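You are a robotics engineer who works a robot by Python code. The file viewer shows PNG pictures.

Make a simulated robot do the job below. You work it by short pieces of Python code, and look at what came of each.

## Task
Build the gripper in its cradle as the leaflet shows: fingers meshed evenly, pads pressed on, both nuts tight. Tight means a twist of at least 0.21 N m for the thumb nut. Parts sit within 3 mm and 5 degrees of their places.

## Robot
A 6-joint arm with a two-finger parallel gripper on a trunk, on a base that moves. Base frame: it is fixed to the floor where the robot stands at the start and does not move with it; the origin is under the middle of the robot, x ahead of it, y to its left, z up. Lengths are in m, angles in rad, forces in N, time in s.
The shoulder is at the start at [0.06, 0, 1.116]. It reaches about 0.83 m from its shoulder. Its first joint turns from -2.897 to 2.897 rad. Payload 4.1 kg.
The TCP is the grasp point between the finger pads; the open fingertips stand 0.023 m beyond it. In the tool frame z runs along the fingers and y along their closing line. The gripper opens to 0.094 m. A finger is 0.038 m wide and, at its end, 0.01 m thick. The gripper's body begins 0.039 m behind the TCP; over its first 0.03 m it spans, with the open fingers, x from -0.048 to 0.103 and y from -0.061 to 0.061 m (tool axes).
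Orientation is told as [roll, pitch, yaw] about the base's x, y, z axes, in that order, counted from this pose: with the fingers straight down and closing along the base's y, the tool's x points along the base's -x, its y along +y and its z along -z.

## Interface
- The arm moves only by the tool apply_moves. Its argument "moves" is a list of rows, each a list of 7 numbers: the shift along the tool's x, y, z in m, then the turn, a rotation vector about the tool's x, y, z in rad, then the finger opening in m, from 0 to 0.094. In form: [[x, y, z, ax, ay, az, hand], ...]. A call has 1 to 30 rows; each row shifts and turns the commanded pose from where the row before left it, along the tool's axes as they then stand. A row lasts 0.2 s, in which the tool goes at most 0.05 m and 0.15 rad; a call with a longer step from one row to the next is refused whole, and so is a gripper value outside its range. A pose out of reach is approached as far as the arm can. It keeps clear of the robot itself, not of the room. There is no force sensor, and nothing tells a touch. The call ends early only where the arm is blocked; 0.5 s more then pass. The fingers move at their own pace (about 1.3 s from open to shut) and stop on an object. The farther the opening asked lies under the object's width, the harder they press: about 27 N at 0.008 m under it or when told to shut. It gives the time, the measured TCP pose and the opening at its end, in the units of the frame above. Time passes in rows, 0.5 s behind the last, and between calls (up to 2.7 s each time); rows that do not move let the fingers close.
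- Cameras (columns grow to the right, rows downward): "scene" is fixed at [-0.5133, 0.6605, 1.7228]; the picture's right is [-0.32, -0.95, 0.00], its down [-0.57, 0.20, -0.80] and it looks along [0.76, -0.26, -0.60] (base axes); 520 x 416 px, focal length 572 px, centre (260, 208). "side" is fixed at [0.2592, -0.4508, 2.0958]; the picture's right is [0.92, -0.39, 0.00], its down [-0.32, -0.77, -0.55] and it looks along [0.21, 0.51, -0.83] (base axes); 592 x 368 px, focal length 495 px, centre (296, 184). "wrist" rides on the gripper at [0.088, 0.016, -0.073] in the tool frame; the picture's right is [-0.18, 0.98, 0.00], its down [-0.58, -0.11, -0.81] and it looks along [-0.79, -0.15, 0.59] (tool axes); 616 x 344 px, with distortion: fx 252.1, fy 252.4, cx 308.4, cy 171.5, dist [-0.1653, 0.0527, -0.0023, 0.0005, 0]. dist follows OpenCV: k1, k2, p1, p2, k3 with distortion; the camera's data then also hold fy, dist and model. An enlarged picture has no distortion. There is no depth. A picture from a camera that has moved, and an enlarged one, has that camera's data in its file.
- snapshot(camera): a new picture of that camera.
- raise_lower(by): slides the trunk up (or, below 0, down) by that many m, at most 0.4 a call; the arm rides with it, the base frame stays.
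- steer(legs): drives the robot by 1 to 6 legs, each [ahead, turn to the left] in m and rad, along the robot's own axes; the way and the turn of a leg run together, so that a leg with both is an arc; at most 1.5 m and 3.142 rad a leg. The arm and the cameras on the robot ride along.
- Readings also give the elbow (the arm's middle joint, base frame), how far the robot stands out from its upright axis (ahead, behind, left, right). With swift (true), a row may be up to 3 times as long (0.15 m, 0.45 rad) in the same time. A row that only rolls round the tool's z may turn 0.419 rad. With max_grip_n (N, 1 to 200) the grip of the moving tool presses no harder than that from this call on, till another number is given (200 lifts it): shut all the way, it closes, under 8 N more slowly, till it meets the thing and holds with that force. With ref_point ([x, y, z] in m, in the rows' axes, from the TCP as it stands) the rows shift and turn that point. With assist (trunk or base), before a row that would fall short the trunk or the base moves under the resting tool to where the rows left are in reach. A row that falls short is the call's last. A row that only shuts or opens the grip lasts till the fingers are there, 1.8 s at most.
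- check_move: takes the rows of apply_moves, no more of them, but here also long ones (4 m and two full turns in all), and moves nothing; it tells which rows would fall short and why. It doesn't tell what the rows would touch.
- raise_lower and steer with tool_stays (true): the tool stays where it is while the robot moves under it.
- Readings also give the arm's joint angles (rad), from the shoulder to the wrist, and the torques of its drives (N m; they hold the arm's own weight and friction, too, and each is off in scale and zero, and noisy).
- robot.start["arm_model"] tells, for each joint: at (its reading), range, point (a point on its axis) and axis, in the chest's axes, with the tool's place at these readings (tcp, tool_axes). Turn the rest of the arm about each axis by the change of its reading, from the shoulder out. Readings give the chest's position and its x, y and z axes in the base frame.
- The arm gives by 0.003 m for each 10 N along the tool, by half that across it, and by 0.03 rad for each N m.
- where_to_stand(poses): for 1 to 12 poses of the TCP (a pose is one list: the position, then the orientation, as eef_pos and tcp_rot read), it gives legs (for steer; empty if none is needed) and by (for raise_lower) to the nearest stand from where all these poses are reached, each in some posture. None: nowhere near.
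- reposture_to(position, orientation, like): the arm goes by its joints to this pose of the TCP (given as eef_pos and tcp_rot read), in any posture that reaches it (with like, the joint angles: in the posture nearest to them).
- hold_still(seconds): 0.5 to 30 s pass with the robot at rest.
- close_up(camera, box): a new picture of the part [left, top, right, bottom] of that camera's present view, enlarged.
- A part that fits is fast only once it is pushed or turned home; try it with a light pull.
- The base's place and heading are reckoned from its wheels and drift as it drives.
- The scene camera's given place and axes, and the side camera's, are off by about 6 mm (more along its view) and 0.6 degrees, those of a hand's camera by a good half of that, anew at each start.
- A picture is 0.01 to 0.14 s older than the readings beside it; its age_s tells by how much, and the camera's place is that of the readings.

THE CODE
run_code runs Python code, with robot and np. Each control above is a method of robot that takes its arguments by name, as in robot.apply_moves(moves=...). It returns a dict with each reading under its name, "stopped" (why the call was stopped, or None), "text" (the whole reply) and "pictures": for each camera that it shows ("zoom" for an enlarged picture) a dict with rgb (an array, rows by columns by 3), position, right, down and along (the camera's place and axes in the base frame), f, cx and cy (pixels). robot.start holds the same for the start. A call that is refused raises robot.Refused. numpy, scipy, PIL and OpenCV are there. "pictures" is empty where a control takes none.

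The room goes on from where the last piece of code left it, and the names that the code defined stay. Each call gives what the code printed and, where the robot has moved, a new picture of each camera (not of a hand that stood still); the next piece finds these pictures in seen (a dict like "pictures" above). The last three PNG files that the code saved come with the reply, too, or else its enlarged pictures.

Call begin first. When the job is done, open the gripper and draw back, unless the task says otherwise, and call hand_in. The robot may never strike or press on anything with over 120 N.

Request:
begin()

```text
The code runs in /workdir/runs/start0.
time: 0.0
eef_pos: [0.4192, -0.0985, 1.1027]
tcp_rot: [0.0, 0.001, 0.0]
gripper_width: 0.0942
joint angles: [0.267, 0.094, 0.0, 2.023, 0.0, 1.025, -0.267]
joint torques: [0.56, -10.54, 0.23, -6.67, -0.11, 0.09, 0.08]
elbow: [0.1242, -0.0154, 1.4234]
trunk travel left (down, up): [-0.546, 0.044]
robot x, y, heading: [0.0006, -0.001, 0.002]
stands out: [0.468, 0.255, 0.302, 0.268]
chest position: [-0.0011, 0.0004, 1.116]
chest axes: [[1.0, 0.0, 0.0], [0.0, 1.0, 0.0], [0.0, 0.0, 1.0]]
at 0 s; pictures: scene, wrist, side
```

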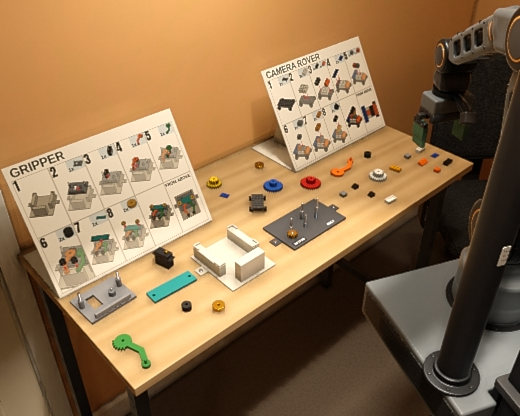

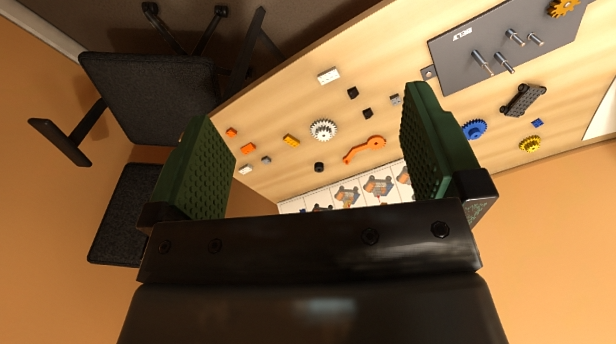

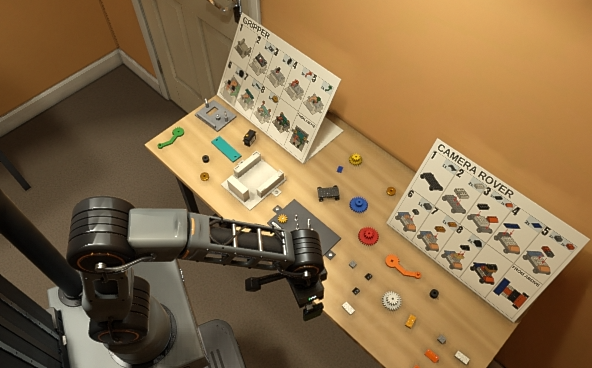

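```python
from PIL import Image
import cv2
print(robot.start.keys())
print(robot.start['arm_model'])
print(robot.start['text'])
def save(p,name,scale=1):
    im=Image.fromarray(np.asarray(p['rgb']).astype(np.uint8))
    if scale!=1: im=im.resize((int(im.width*scale),int(im.height*scale)),Image.LANCZOS)
    im.save(name)
r=robot.close_up(camera='scene',box=[0,100,220,300])
print(r['text'])
p=r['pictures']['zoom']; print({k:(v if k!='rgb' else v.shape) for k,v in p.items()})
save(p,'a.png')
r=robot.close_up(camera='side',box=[200,5,360,170])
save(r['pictures']['zoom'],'b.png')
```

```text
dict_keys(['stopped', 'text', 'time', 'eef_pos', 'tcp_rot', 'gripper_width', 'joint angles', 'joint torques', 'elbow', 'trunk travel left (down, up)', 'robot x, y, heading', 'stands out', 'chest position', 'chest axes', 'pictures', 'arm_model'])
{'at': [0.26721, 0.0946, 0.0, 2.02301, 0.0, 1.02416, -0.26738], 'range': [[-2.86234, 2.86234], [-1.46608, 2.05949], [0.0, 0.0], [0.03491, 2.56563], [-2.86234, 2.86234], [-2.00713, 2.00713], [-3.00197, 3.00197]], 'point': [[0.06, 0.0, -0.1608], [0.06, 0.0, 0.0001], [0.0685, -0.0024, 0.0933], [0.1232, -0.0174, 0.3074], [0.2302, -0.0467, 0.2823], [0.4189, -0.0983, 0.1632], [0.4189, -0.0983, 0.0932]], 'axis': [[0.0, 0.0, -1.0], [0.2641, 0.9645, 0.0], [0.0, 0.0, 0.0], [0.2641, 0.9645, 0.0], [0.8239, -0.2256, -0.52], [0.2641, 0.9645, 0.0], [-0.0001, 0.0, -1.0]], 'slides': [False, False, False, False, False, False, False], 'tcp': [0.4189, -0.0983, -0.0138], 'tool_axes': [[-1.0, -0.0001, 0.0001], [-0.0001, 1.0, 0.0], [-0.0001, 0.0, -1.0]]}
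time: 0.0
eef_pos: [0.4192, -0.0985, 1.1027]
tcp_rot: [0.0, 0.001, 0.0]
gripper_width: 0.0942
joint angles: [0.267, 0.094, 0.0, 2.023, 0.0, 1.025, -0.267]
joint torques: [0.56, -10.54, 0.23, -6.67, -0.11, 0.09, 0.08]
elbow: [0.1242, -0.0154, 1.4234]
trunk travel left (down, up): [-0.546, 0.044]
robot x, y, heading: [0.0006, -0.001, 0.002]
stands out: [0.468, 0.255, 0.302, 0.268]
chest position: [-0.0011, 0.0004, 1.116]
chest axes: [[1.0, 0.0, 0.0], [0.0, 1.0, 0.0], [0.0, 0.0, 1.0]]
2.08 times; it has an f, cx and cy of its own
{'position': array([-0.5133,  0.6605,  1.7228]), 'right': array([-0.3246, -0.9459,  0.    ]), 'down': array([-0.5683,  0.195 , -0.7994]), 'along': array([ 0.7561, -0.2595, -0.6008]), 'f': 1188.7, 'cx': 540.8, 'cy': 224.6, 'age_s': 0.081, 'rgb': (416, 520, 3)}
at 0 s; pictures: a.png, b.png
```

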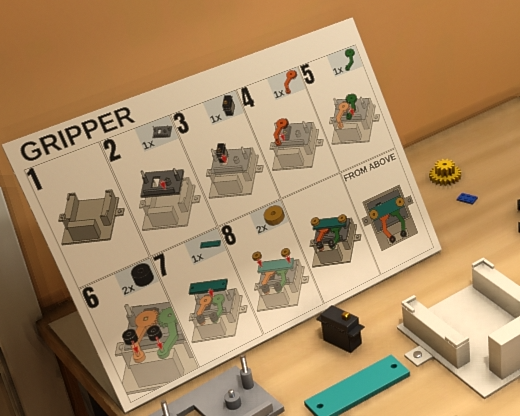

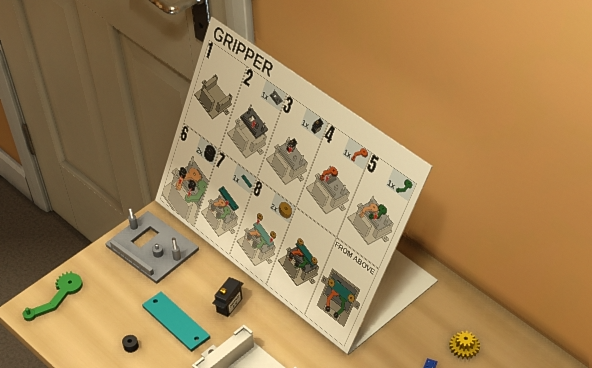

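```python
def zoom(cam,box,name=None,scale=2):
    r=robot.close_up(camera=cam,box=[int(b) for b in box])
    p=r['pictures']['zoom']
    if name: save(p,name,scale)
    return p
zoom('scene',[5,150,105,230],'a.png')
zoom('scene',[90,115,190,195],'b.png')
zoom('scene',[40,210,140,290],'c.png')
```

```text
at 0 s; pictures: a.png, b.png, c.png
```

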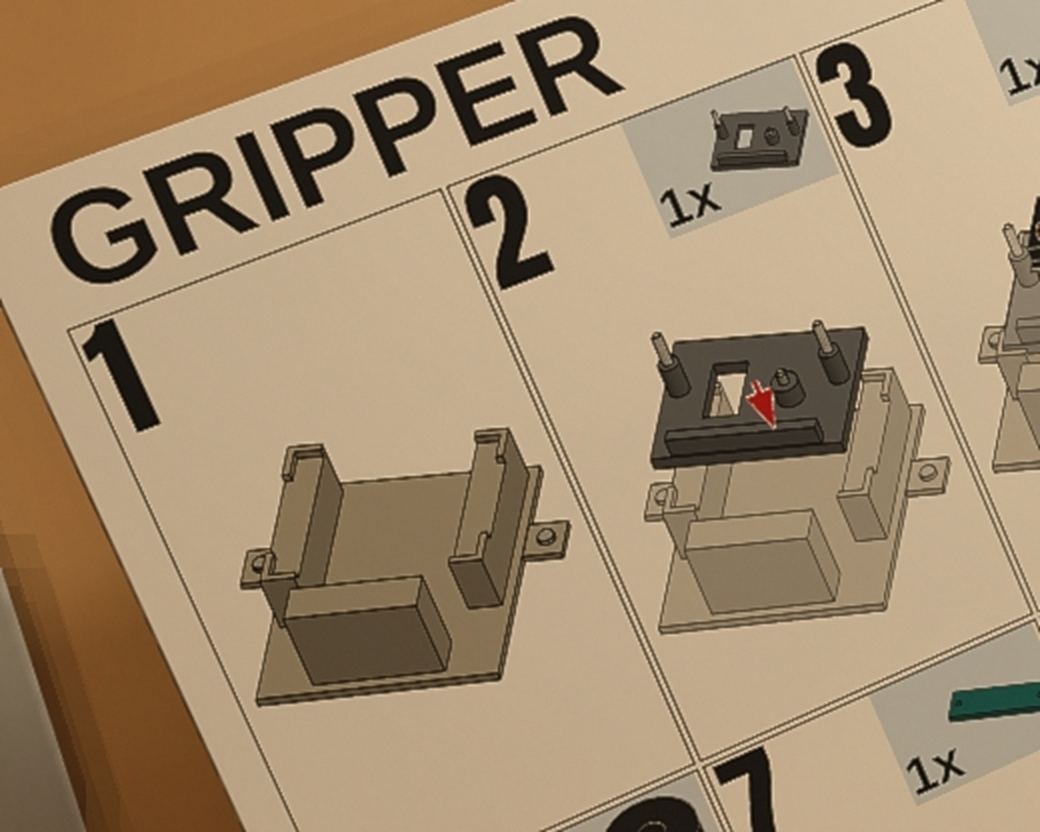

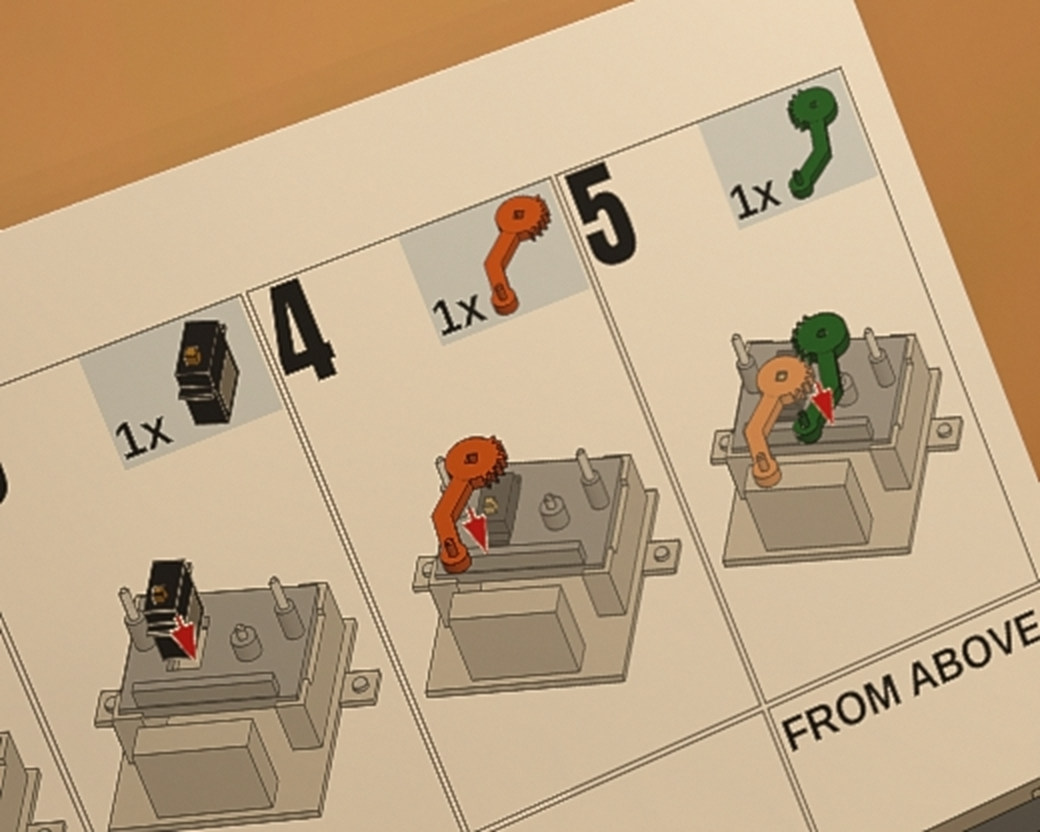

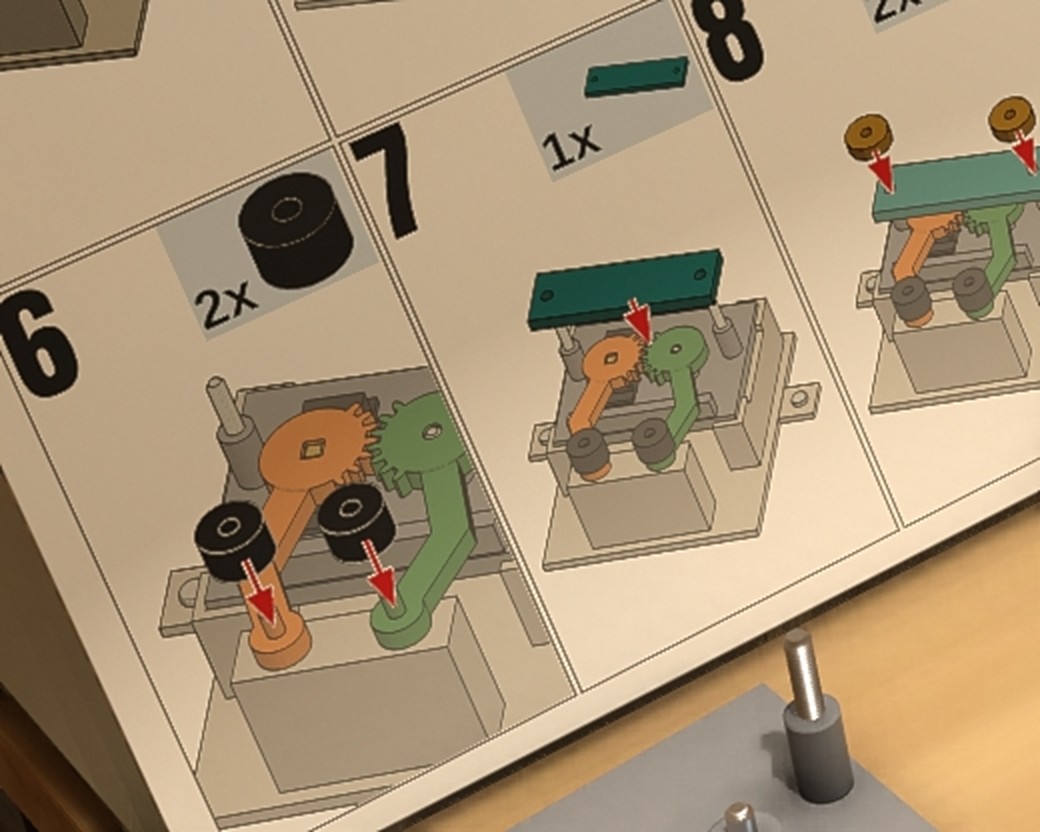

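```python
zoom('scene',[118,175,208,247],'a.png')
zoom('scene',[60,220,290,380],'b.png')
zoom('side',[140,90,300,220],'c.png')
```

```text
at 0 s; pictures: a.png, b.png, c.png
```

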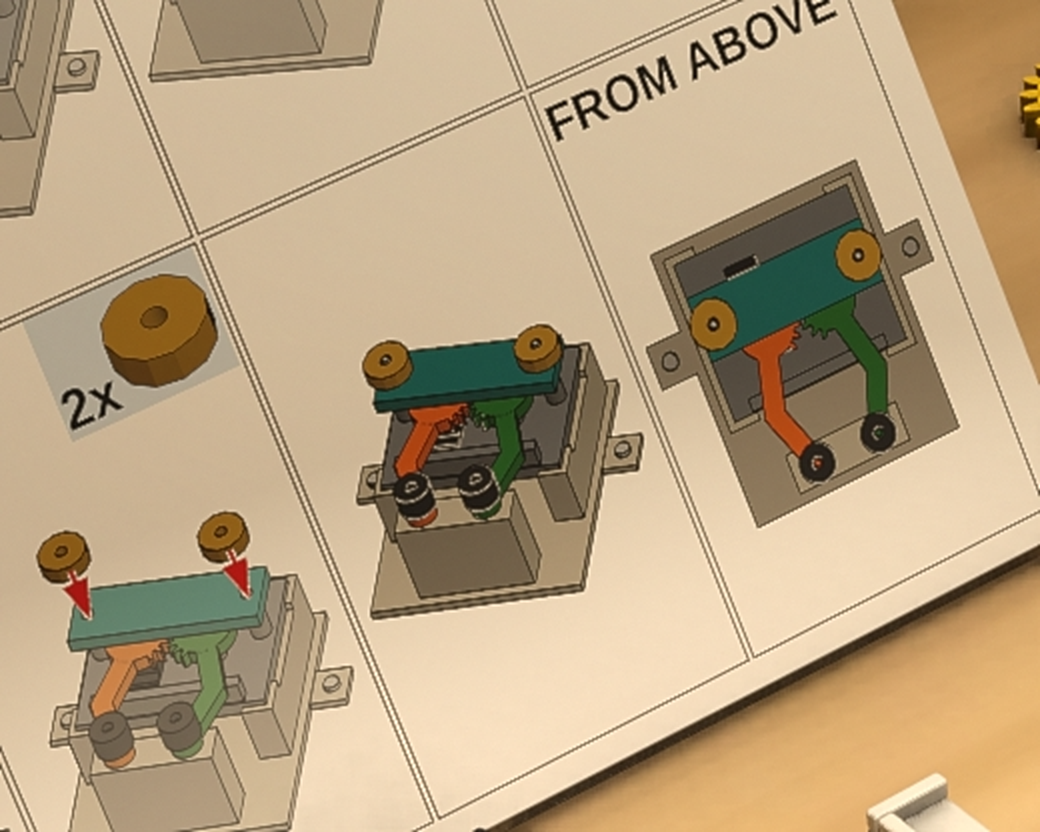

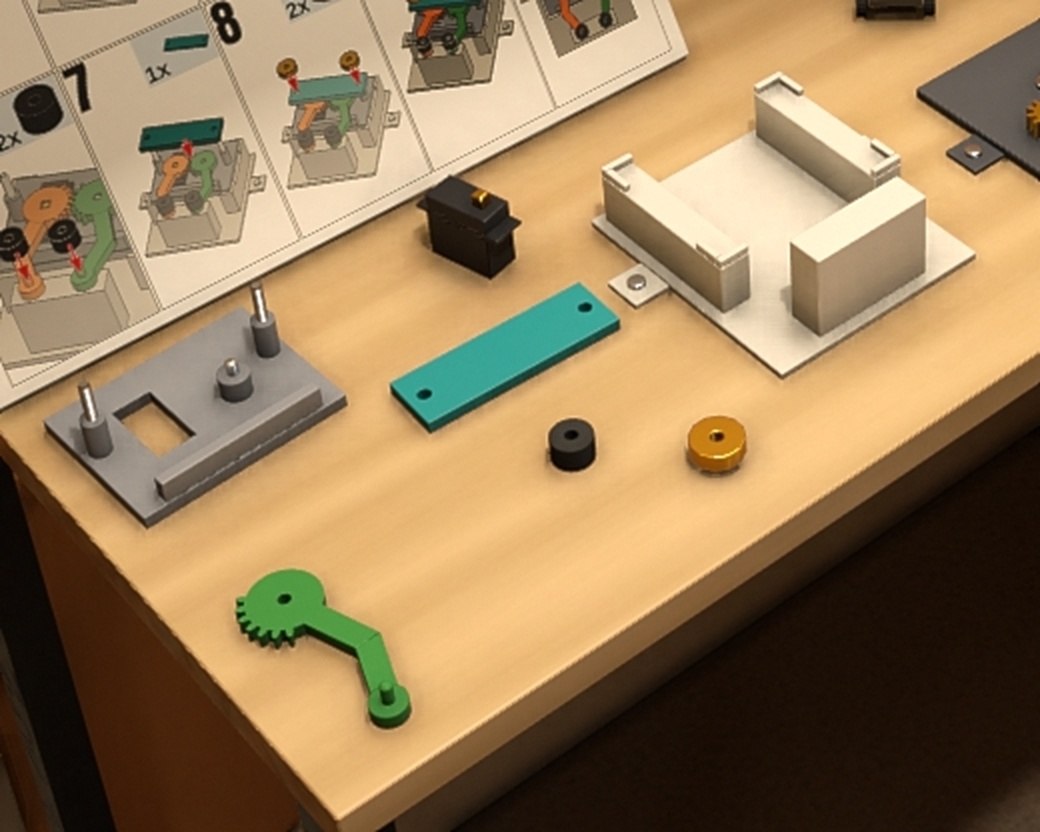

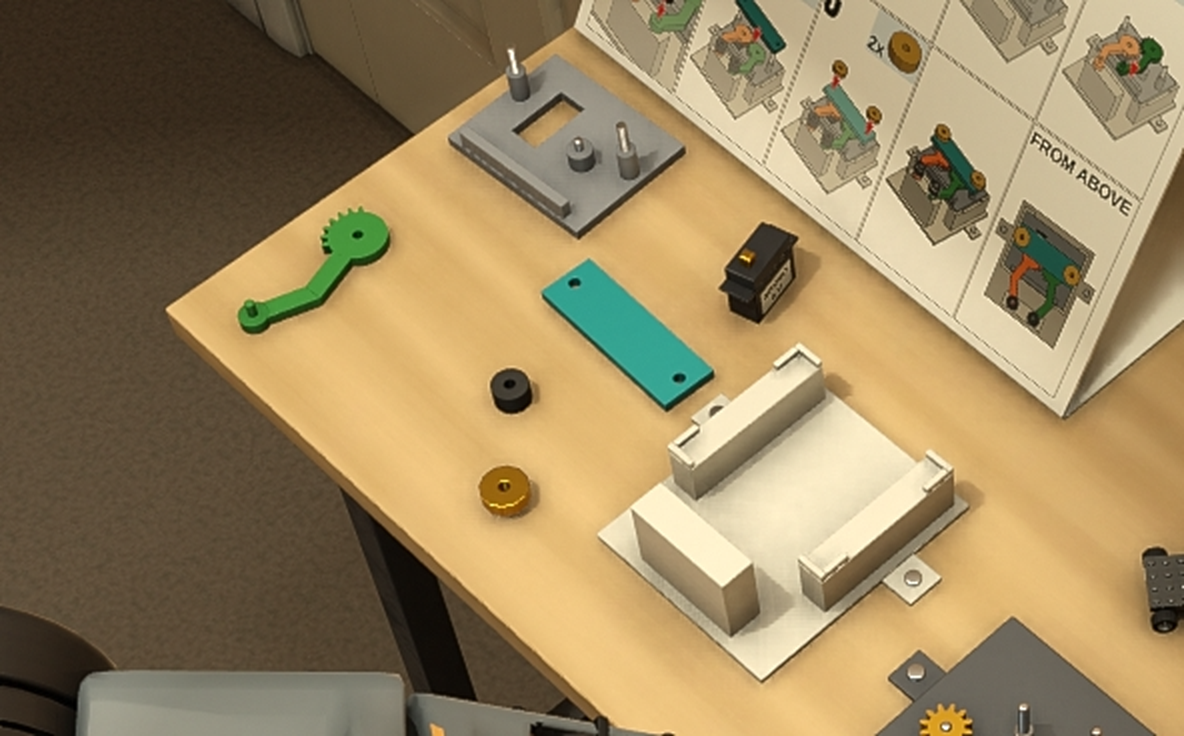

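```python
zoom('side',[300,140,460,260],'a.png')
zoom('side',[320,240,500,368],'b.png')
zoom('scene',[190,130,470,260],'c.png')
```

```text
at 0 s; pictures: a.png, b.png, c.png
```

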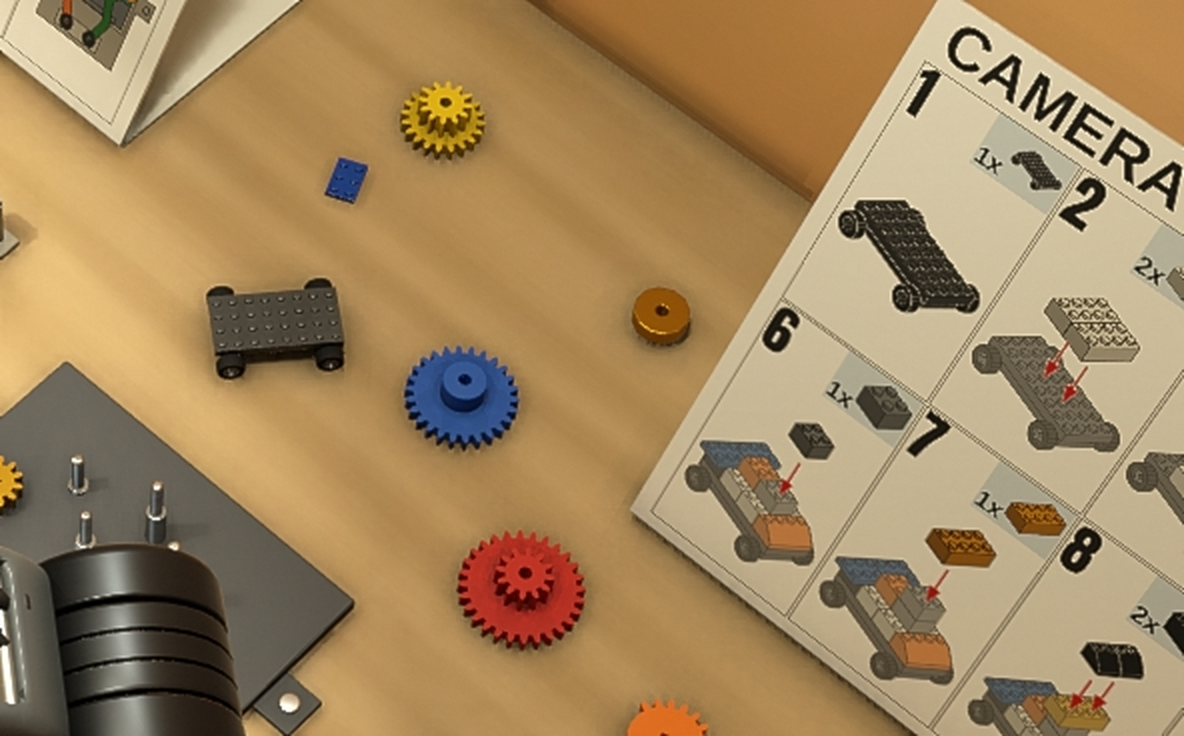

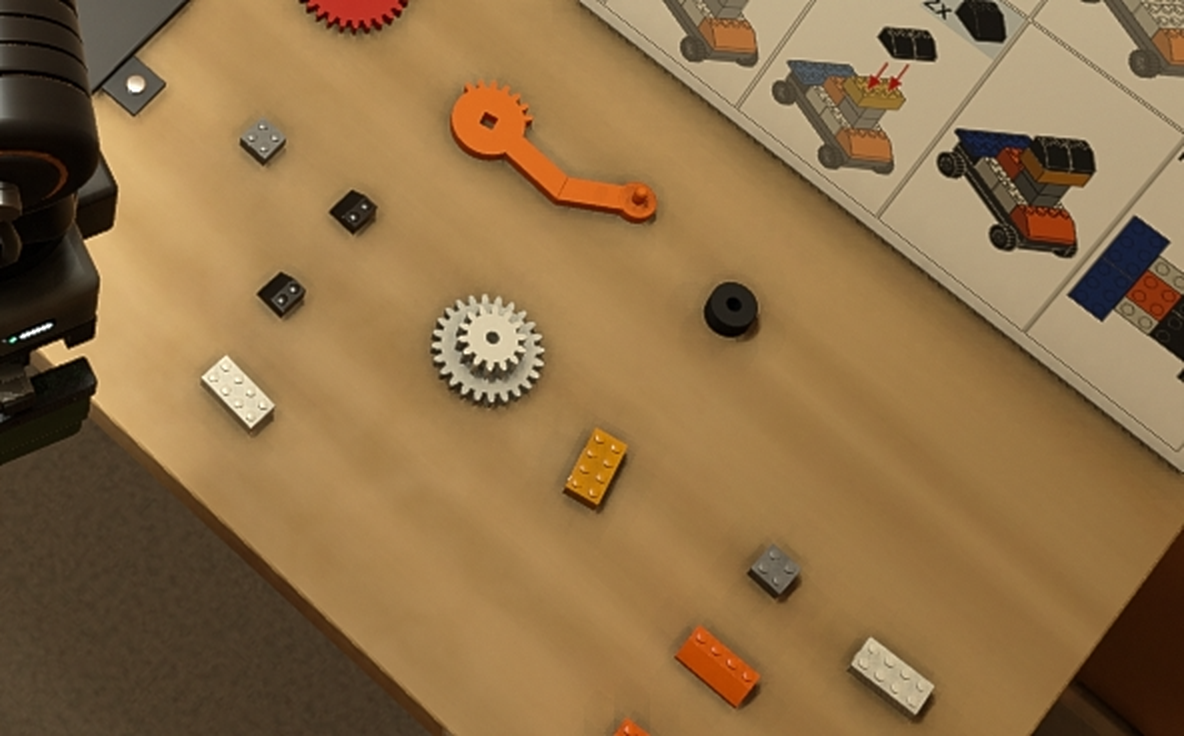

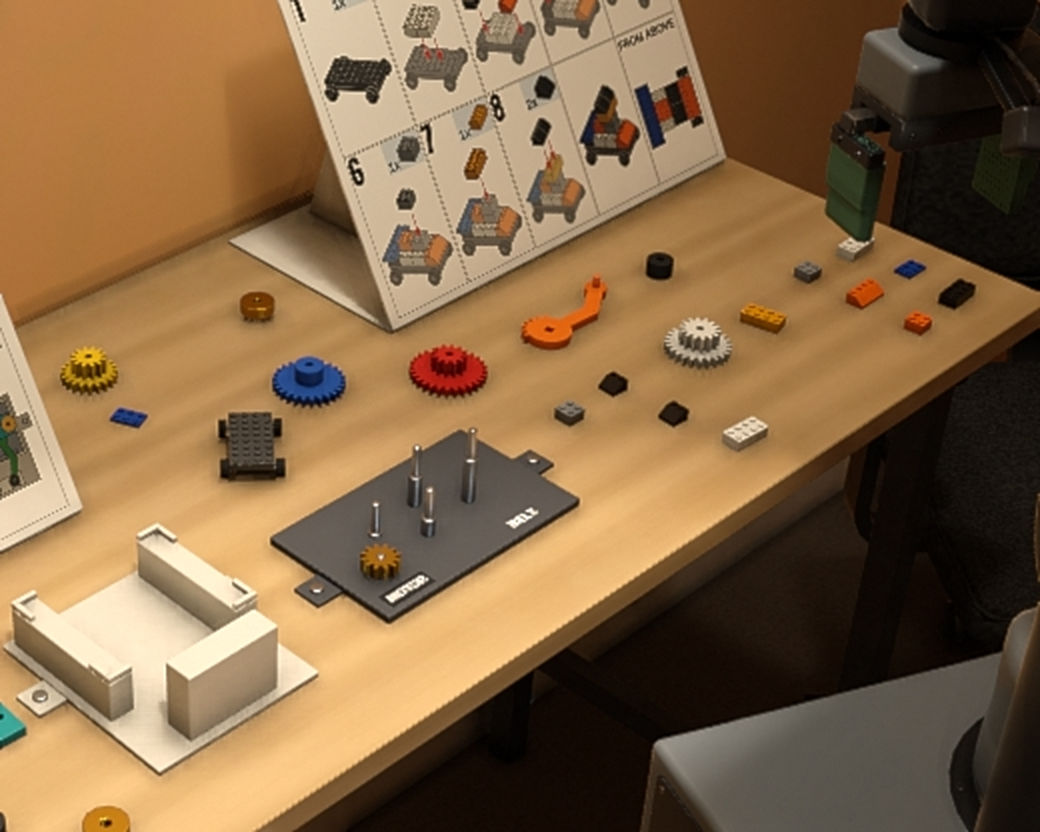

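```python
from scipy.spatial.transform import Rotation as Rot
np.set_printoptions(precision=4,suppress=True,linewidth=160)
def camR(p): return np.array([p['right'],p['down'],p['along']],float).T
def Kd(p):
    K=np.array([[p['f'],0,p['cx']],[0,p.get('fy',p['f']),p['cy']],[0,0,1.]])
    d=np.array(p['dist'],float) if p.get('dist') is not None else np.zeros(5)
    return K,d
def ray(p,u,v):
    K,d=Kd(p)
    x=cv2.undistortPointsIter(np.array([[[u,v]]],float),K,d,None,None,(3,100,1e-10))[0,0] if hasattr(cv2,'undistortPointsIter') else cv2.undistortPoints(np.array([[[u,v]]],float),K,d)[0,0]
    r=camR(p)@np.array([x[0],x[1],1.]); return np.array(p['position'],float), r/np.linalg.norm(r)
def onz(p,u,v,z):
    o,r=ray(p,u,v); return o+r*(z-o[2])/r[2]
def tri(obs):
    A=np.zeros((3,3));b=np.zeros(3); rs=[]
    for p,u,v in obs:
        o,r=ray(p,u,v); M=np.eye(3)-np.outer(r,r); A+=M;b+=M@o; rs.append((o,M))
    X=np.linalg.solve(A,b)
    return X,[float(np.round(np.linalg.norm(M@(X-o)),5)) for o,M in rs]
def proj(p,X):
    K,d=Kd(p); X=np.atleast_2d(X).astype(float)
    c=(X-np.array(p['position']))@camR(p)
    return cv2.projectPoints(c,np.zeros(3),np.zeros(3),K,d)[0][:,0]
S=robot.start['pictures']
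print({k:v for k,v in S['wrist'].items() if k!='rgb'})
for n,a,b in [('nut1',(218.5,304),(204.5,175.5)),('pad1',(186.5,304),(205.5,157.5)),('nut2',(259,163),(391,190)),('pad2',(367,153),(434,292)),('orhub',(337,172),(392.5,260.5)),('grhub',(123,343),(178,131)),('tabcorner',(135,392),(145,145)),('cradle front corner L',(233,292),(221,185)),('cradle front R',(275.5,266),(250,210))]:
    print(n,tri([(S['scene'],*a),(S['side'],*b)]))
```

```text
{'position': array([ 0.3309, -0.0823,  1.1737]), 'right': array([ 0.1833,  0.983 , -0.001 ]), 'down': array([ 0.581 , -0.1075,  0.8068]), 'along': array([ 0.793 , -0.1484, -0.5908]), 'f': 252.1, 'cx': 308.4, 'cy': 171.5, 'fy': 252.4, 'dist': array([-0.1653,  0.0527, -0.0023,  0.0005,  0.    ]), 'model': 'radial', 'age_s': 0.037}
nut1 (array([0.3313, 0.4665, 0.8171]), [0.00142, 0.00142])
pad1 (array([0.3543, 0.532 , 0.817 ]), [0.00194, 0.00194])
nut2 (array([0.8471, 0.1975, 0.8108]), [0.00099, 0.00099])
pad2 (array([ 0.7987, -0.1362,  0.8063]), [0.00017, 0.00017])
orhub (array([ 0.7412, -0.0086,  0.8002]), [0.00039, 0.00039])
grhub (array([0.3011, 0.6782, 0.8084]), [0.00381, 0.00381])
tabcorner (array([0.1851, 0.6734, 0.7965]), [0.00314, 0.00314])
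cradle front corner L (array([0.3694, 0.4226, 0.8025]), [0.00122, 0.00122])
cradle front R (array([0.4219, 0.3026, 0.8006]), [0.00231, 0.00231])
at 0 s; pictures: none, as the robot has not moved
```

```python
save(S['scene'],'a.png',2.2); save(S['side'],'b.png',2.2)
print(robot.where_to_stand(poses=[[0.847,0.1975,0.82,0,0,0.4],[0.80,-0.136,0.82,0,0,0],[0.47,0.39,0.85,0,0,0.4]]))
print(robot.where_to_stand(poses=[[0.847,0.1975,0.82,0,0,0.4],[0.80,-0.136,0.82,0,0,0],[0.47,0.39,0.85,0,0,0.4],[0.42,0.69,0.82,0,0,0.4]]))
```

```text
{'stopped': None, 'text': 'legs: [[0.0, 0.244], [0.3092, 0.0], [0.0, -0.244]]\nby: 0.0', 'legs': [[0.0, 0.244], [0.3092, 0.0], [0.0, -0.244]], 'by': 0.0, 'pictures': {}}
{'stopped': None, 'text': 'legs: [[0.0, 0.38], [0.4039, 0.0], [0.0, -0.119]]\nby: -0.3', 'legs': [[0.0, 0.38], [0.4039, 0.0], [0.0, -0.119]], 'by': -0.3, 'pictures': {}}
at 0 s; pictures: scene, wrist, side, a.png, b.png
```

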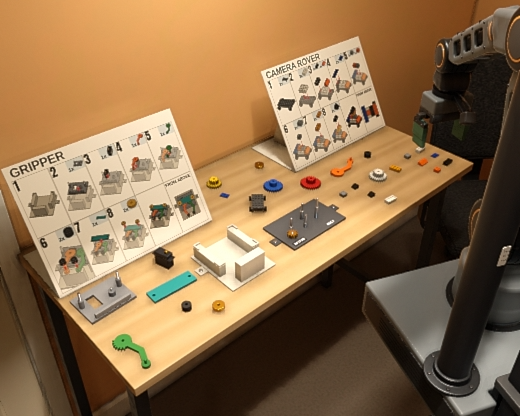

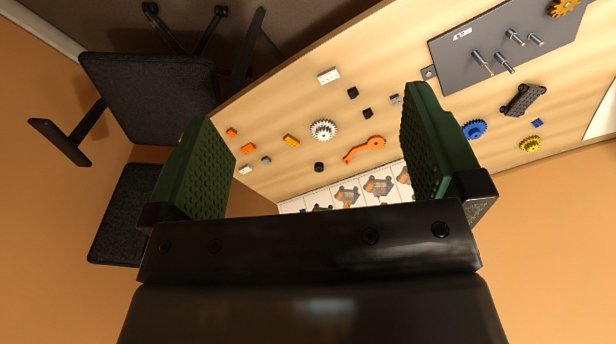

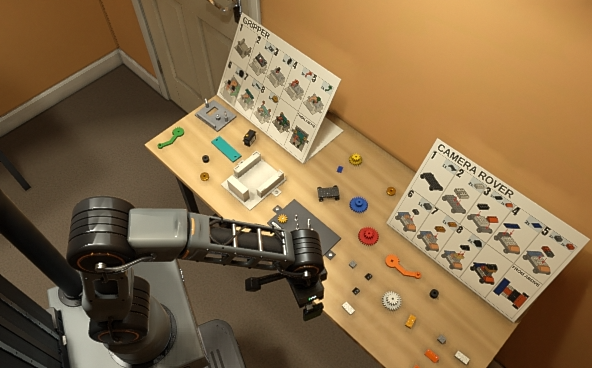

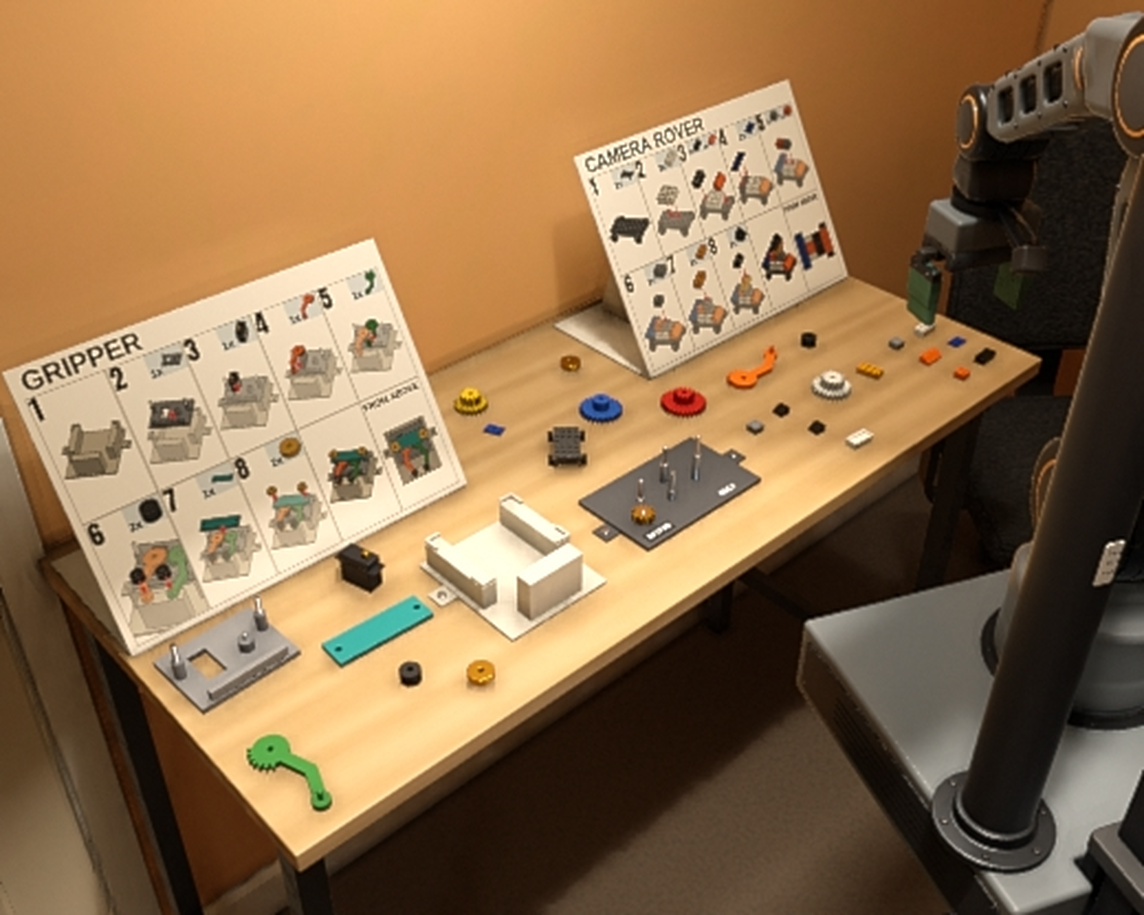

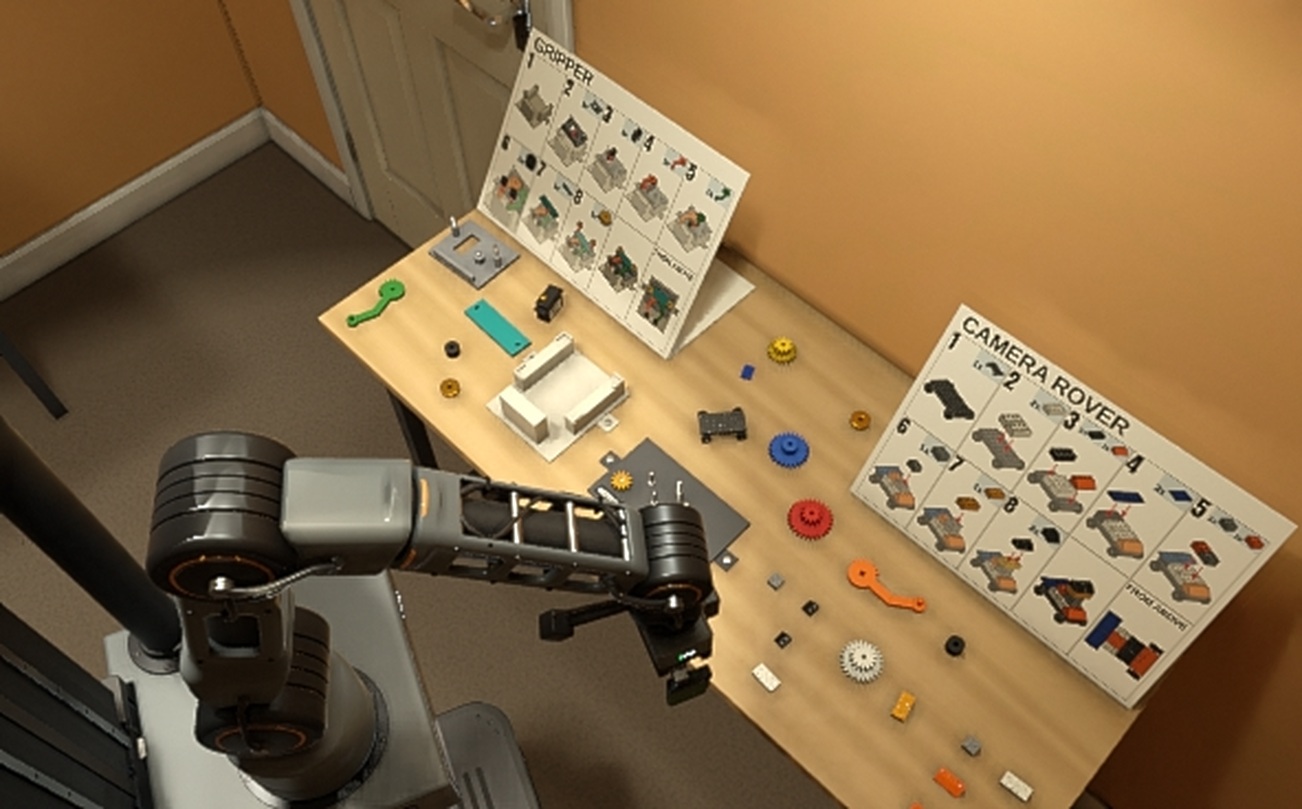

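```python
sc,sd=S['scene'],S['side']
for z in (0.8,0.85,0.9): print(z,onz(sc,366.5,283,z),onz(sc,458,260,z),onz(sd,176,262,z),onz(sd,205,352,z))
print('edge',[onz(sc,*q,0.797) for q in [(135,389),(300,272),(472,163)]])
print('edge',[onz(sd,*q,0.797) for q in [(145,145),(250,240),(380,365)]])
print('leaflet G',tri([(sc,61,297),(sd,217,95)]),tri([(sc,211.5,220.5),(sd,304,162)]),tri([(sc,169.5,108.5),(sd,340.5,79)]),tri([(sc,1,168),(sd,242,13)]))
print('leaflet R',tri([(sc,295.5,171),(sd,386.5,223)]),tri([(sc,385,126),(sd,514,322)]),tri([(sc,261,71),(sd,437,138)]),tri([(sc,358,36.5),(sd,589,239)]))
zoom('side',[0,180,300,368],'a.png')
zoom('scene',[260,200,520,416],'b.png')
```

```text
0.8 [0.2988 0.1241 0.8   ] [ 0.2977 -0.1197  0.8   ] [0.1718 0.2247 0.8   ] [ 0.1748 -0.0478  0.8   ]
0.85 [0.2548 0.1532 0.85  ] [ 0.2538 -0.0774  0.85  ] [0.1751 0.1987 0.85  ] [ 0.178  -0.0633  0.85  ]
0.9 [0.2108 0.1823 0.9   ] [ 0.2098 -0.0352  0.9   ] [0.1785 0.1726 0.9   ] [ 0.1813 -0.0789  0.9   ]
edge [array([0.1882, 0.6704, 0.797 ]), array([0.3849, 0.253 , 0.797 ]), array([ 0.6579, -0.4166,  0.797 ])]
edge [array([0.187 , 0.6762, 0.797 ]), array([0.3896, 0.2109, 0.797 ]), array([ 0.5742, -0.2486,  0.797 ])]
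leaflet G (array([0.4733, 0.7879, 0.8077]), [0.00138, 0.00138]) (array([0.6415, 0.4017, 0.8016]), [0.00446, 0.00446]) (array([0.777 , 0.4578, 1.0684]), [0.00286, 0.00286]) (array([0.6128, 0.8462, 1.0722]), [3e-05, 3e-05])
leaflet R (array([0.7834, 0.1052, 0.8014]), [1e-05, 1e-05]) (array([ 0.9575, -0.2875,  0.7906]), [0.00044, 0.00044]) (array([0.9219, 0.166 , 1.0656]), [0.00145, 0.00145]) (array([ 1.0962, -0.2259,  1.0568]), [0.00117, 0.00117])
at 0 s; pictures: a.png, b.png
```

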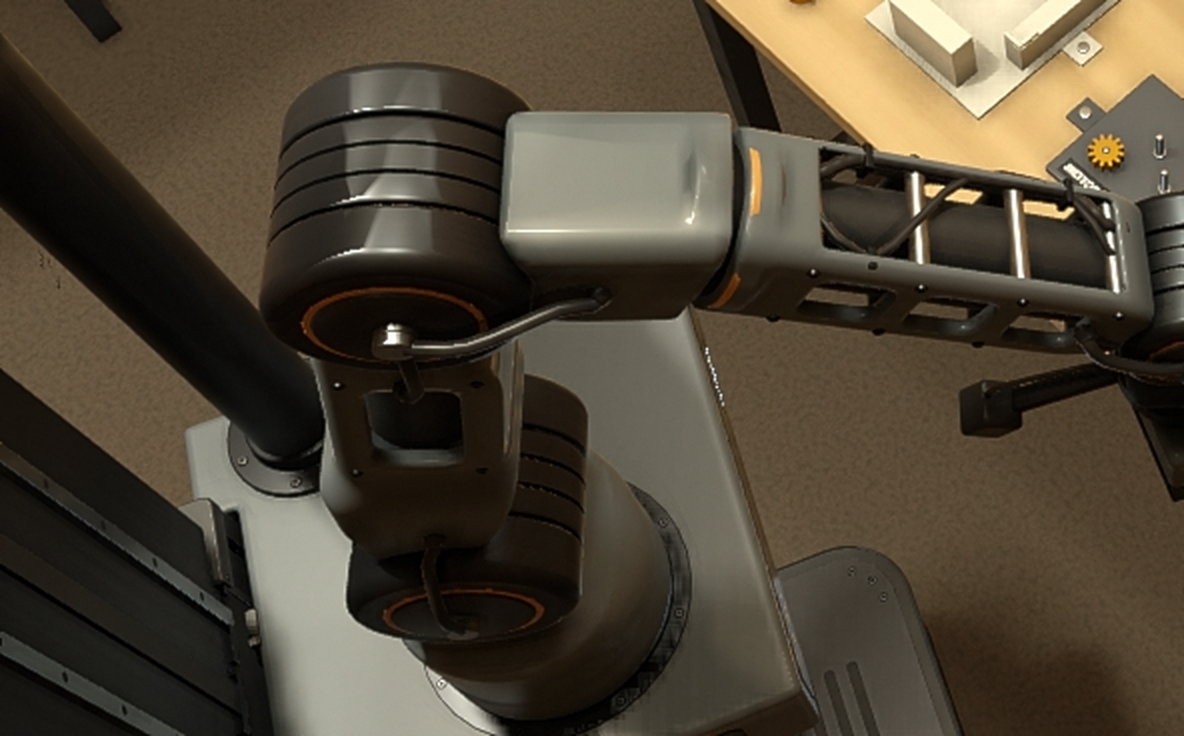

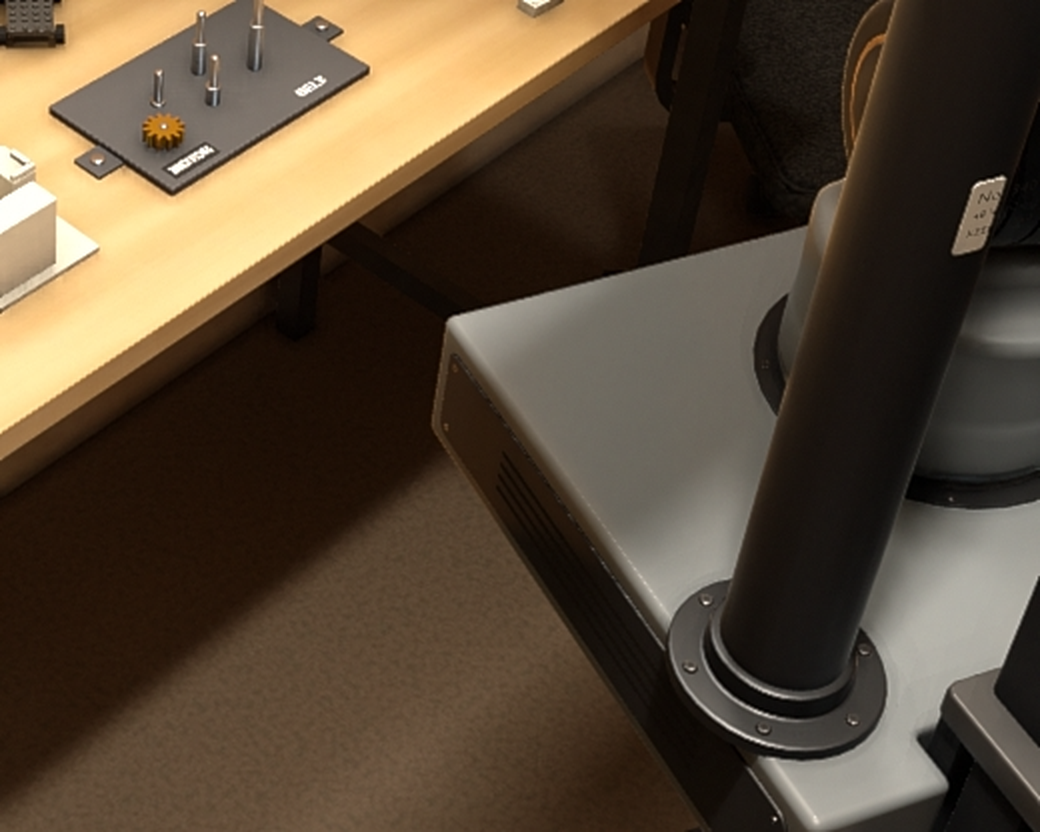

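```python
import time
r=robot.steer(legs=[[0,0.406],[0.20,0]])
print(r['text'])
```

```text
time: 3.1
eef_pos: [0.6099, 0.1565, 1.102]
tcp_rot: [0.0, -0.001, 0.409]
gripper_width: 0.0942
joint angles: [0.267, 0.096, 0.0, 2.023, 0.0, 1.023, -0.267]
joint torques: [0.66, -11.01, 0.63, -6.8, -0.08, 0.04, 0.08]
elbow: [0.3119, 0.1156, 1.4218]
trunk travel left (down, up): [-0.546, 0.044]
robot x, y, heading: [0.1866, 0.084, 0.404]
stands out: [0.469, 0.255, 0.302, 0.268]
chest position: [0.1861, 0.0801, 1.1167]
chest axes: [[0.9181, 0.3964, -0.0002], [-0.3964, 0.9181, 0.0], [0.0002, 0.0001, 1.0]]
at 3 s; pictures: scene, wrist, side
```

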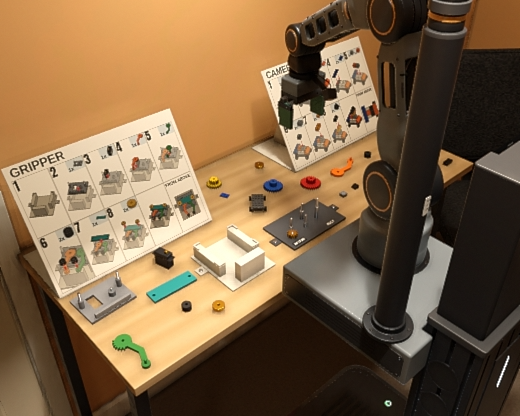

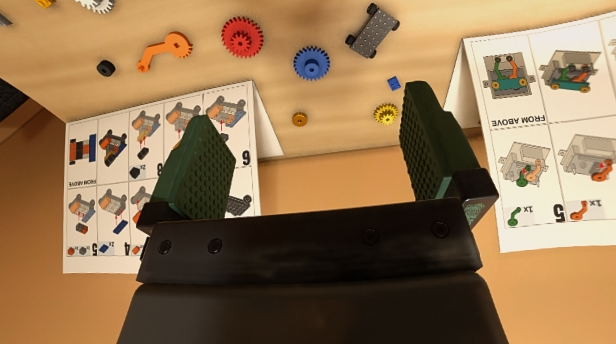

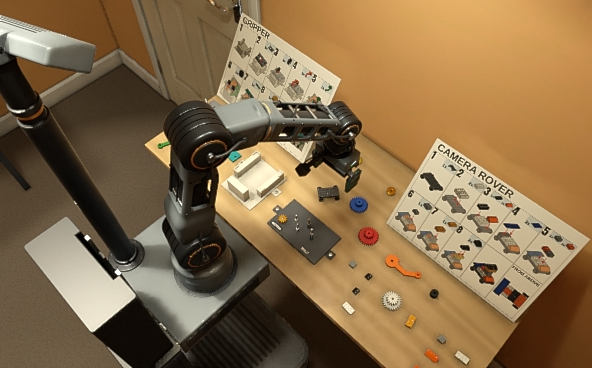

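```python
TH=0.408
RT=Rot.from_euler('z',TH).as_matrix()   # table -> base
R0=np.diag([-1.,1,-1])
def toT(P): return np.asarray(P,float)@RT
def toB(P): return np.asarray(P,float)@RT.T
def ori(yaw=0,pitch=0,roll=0):  # in table axes; tilt given in the yawed frame
    return Rot.from_euler('xyz',[roll,pitch,yaw]).as_matrix()@R0
def pose_of(r):
    return toT(r['eef_pos']), RT.T@Rot.from_euler('xyz',r['tcp_rot']).as_matrix()@R0
def ypr(R): return Rot.from_matrix(R@R0).as_euler('xyz')[::-1]
class St: pass
st=St(); st.r=r; st.p,st.R=pose_of(r); st.g=0.094; st.log=[]
def picT(p):
    q=dict(p)
    for k in ('position','right','down','along'): q[k]=toT(p[k])
    return q
def rows_to(p0,Ra,p1,Rb,g,step=0.04,rstep=0.13):
    rv=Rot.from_matrix(Ra.T@Rb).as_rotvec()
    n=int(max(1,np.ceil(np.linalg.norm(p1-p0)/step-1e-9),np.ceil(np.linalg.norm(rv)/rstep-1e-9)))
    rows=[];R=Ra.copy()
    for i in range(n):
        rows.append(list(R.T@((p1-p0)/n))+list(rv/n)+[g])
        R=R@Rot.from_rotvec(rv/n).as_matrix()
    return [[float(x) for x in q] for q in rows]
def send(rows,**kw):
    for i in range(0,len(rows),30):
        r=robot.apply_moves(moves=rows[i:i+30],**kw)
        st.r=r
        if r['stopped']:
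            print('STOPPED',r['stopped']); print(r['text'])
            st.p,st.R=pose_of(r)
            raise RuntimeError('stopped')
        for q in rows[i:i+30]:
            st.p=st.p+st.R@np.array(q[:3]); st.R=st.R@Rot.from_rotvec(q[3:6]).as_matrix(); st.g=q[6]
    st.log.append((r['time'],st.p.copy(),st.R.copy(),*pose_of(r),np.array(r['joint angles']),np.array(r['joint torques']),r['gripper_width']))
    return r
def show(tag=''):
    p,R=pose_of(st.r)
    print(tag,'t',st.r['time'],'pos',p,'ypr',ypr(R),'err mm',np.round((p-st.p)*1e3,2),'mrad',np.round(Rot.from_matrix(R@st.R.T).as_rotvec()*1e3,1),'w',st.r['gripper_width'],'\n    q',np.array(st.r['joint angles']),'tau',np.array(st.r['joint torques']),'chest z',st.r['chest position'][2])
def go(p=None,R=None,g=None,step=0.04,rstep=0.13,wait=0,v=True,**kw):
    p=st.p if p is None else np.array(p,float); R=st.R if R is None else R; g=st.g if g is None else g
    rows=rows_to(st.p,st.R,p,R,g,step,rstep)+[[0,0,0,0,0,0,g]]*wait
    r=send(rows,**kw)
    if v: show()
    return r
def check(p,R):
    rows=rows_to(st.p,st.R,np.array(p,float),R,st.g,0.1,0.3)
    return robot.check_move(moves=rows)['text']
print(st.p,ypr(st.R), r['eef_pos'],r['tcp_rot'])
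print(check([0.55,0.17,1.0],ori(0)))
go([0.55,0.17,1.03],ori(0))
t=time.time(); z=robot.close_up(camera='wrist',box=[0,0,616,344]); print(time.time()-t,z['text'],{k:v for k,v in z['pictures']['zoom'].items() if k!='rgb'})
print({k:v for k,v in st.r['pictures'].get('wrist',{}).items() if k!='rgb'})
save(z['pictures']['zoom'],'a.png')
```

```text
[ 0.6219 -0.0983  1.102 ] [ 0.001 -0.001  0.   ] [0.6099, 0.1565, 1.102] [0.0, -0.001, 0.409]
every row is in reach
 t 5.2 pos [0.5478 0.1688 1.0291] ypr [-0.001 -0.001 -0.001] err mm [-2.16 -1.21 -0.9 ] mrad [-1. -1. -1.] w 0.0942 
    q [-0.534  0.115  0.     2.257 -0.002  0.771  0.536] tau [  1.61 -10.48   0.3   -5.87  -0.01   0.02   0.05] chest z 1.1167
1.3496370315551758 0.88 times; it has an f, cx and cy of its own {'position': array([0.3486, 0.3544, 1.1013]), 'right': array([-0.2204,  0.9754, -0.0021]), 'down': array([0.5773, 0.1322, 0.8057]), 'along': array([ 0.7862,  0.1763, -0.5923]), 'f': 221.2, 'cx': 308.9, 'cy': 171.0, 'age_s': 0.045}
{}
at 5 s; pictures: scene, wrist, side, a.png
```

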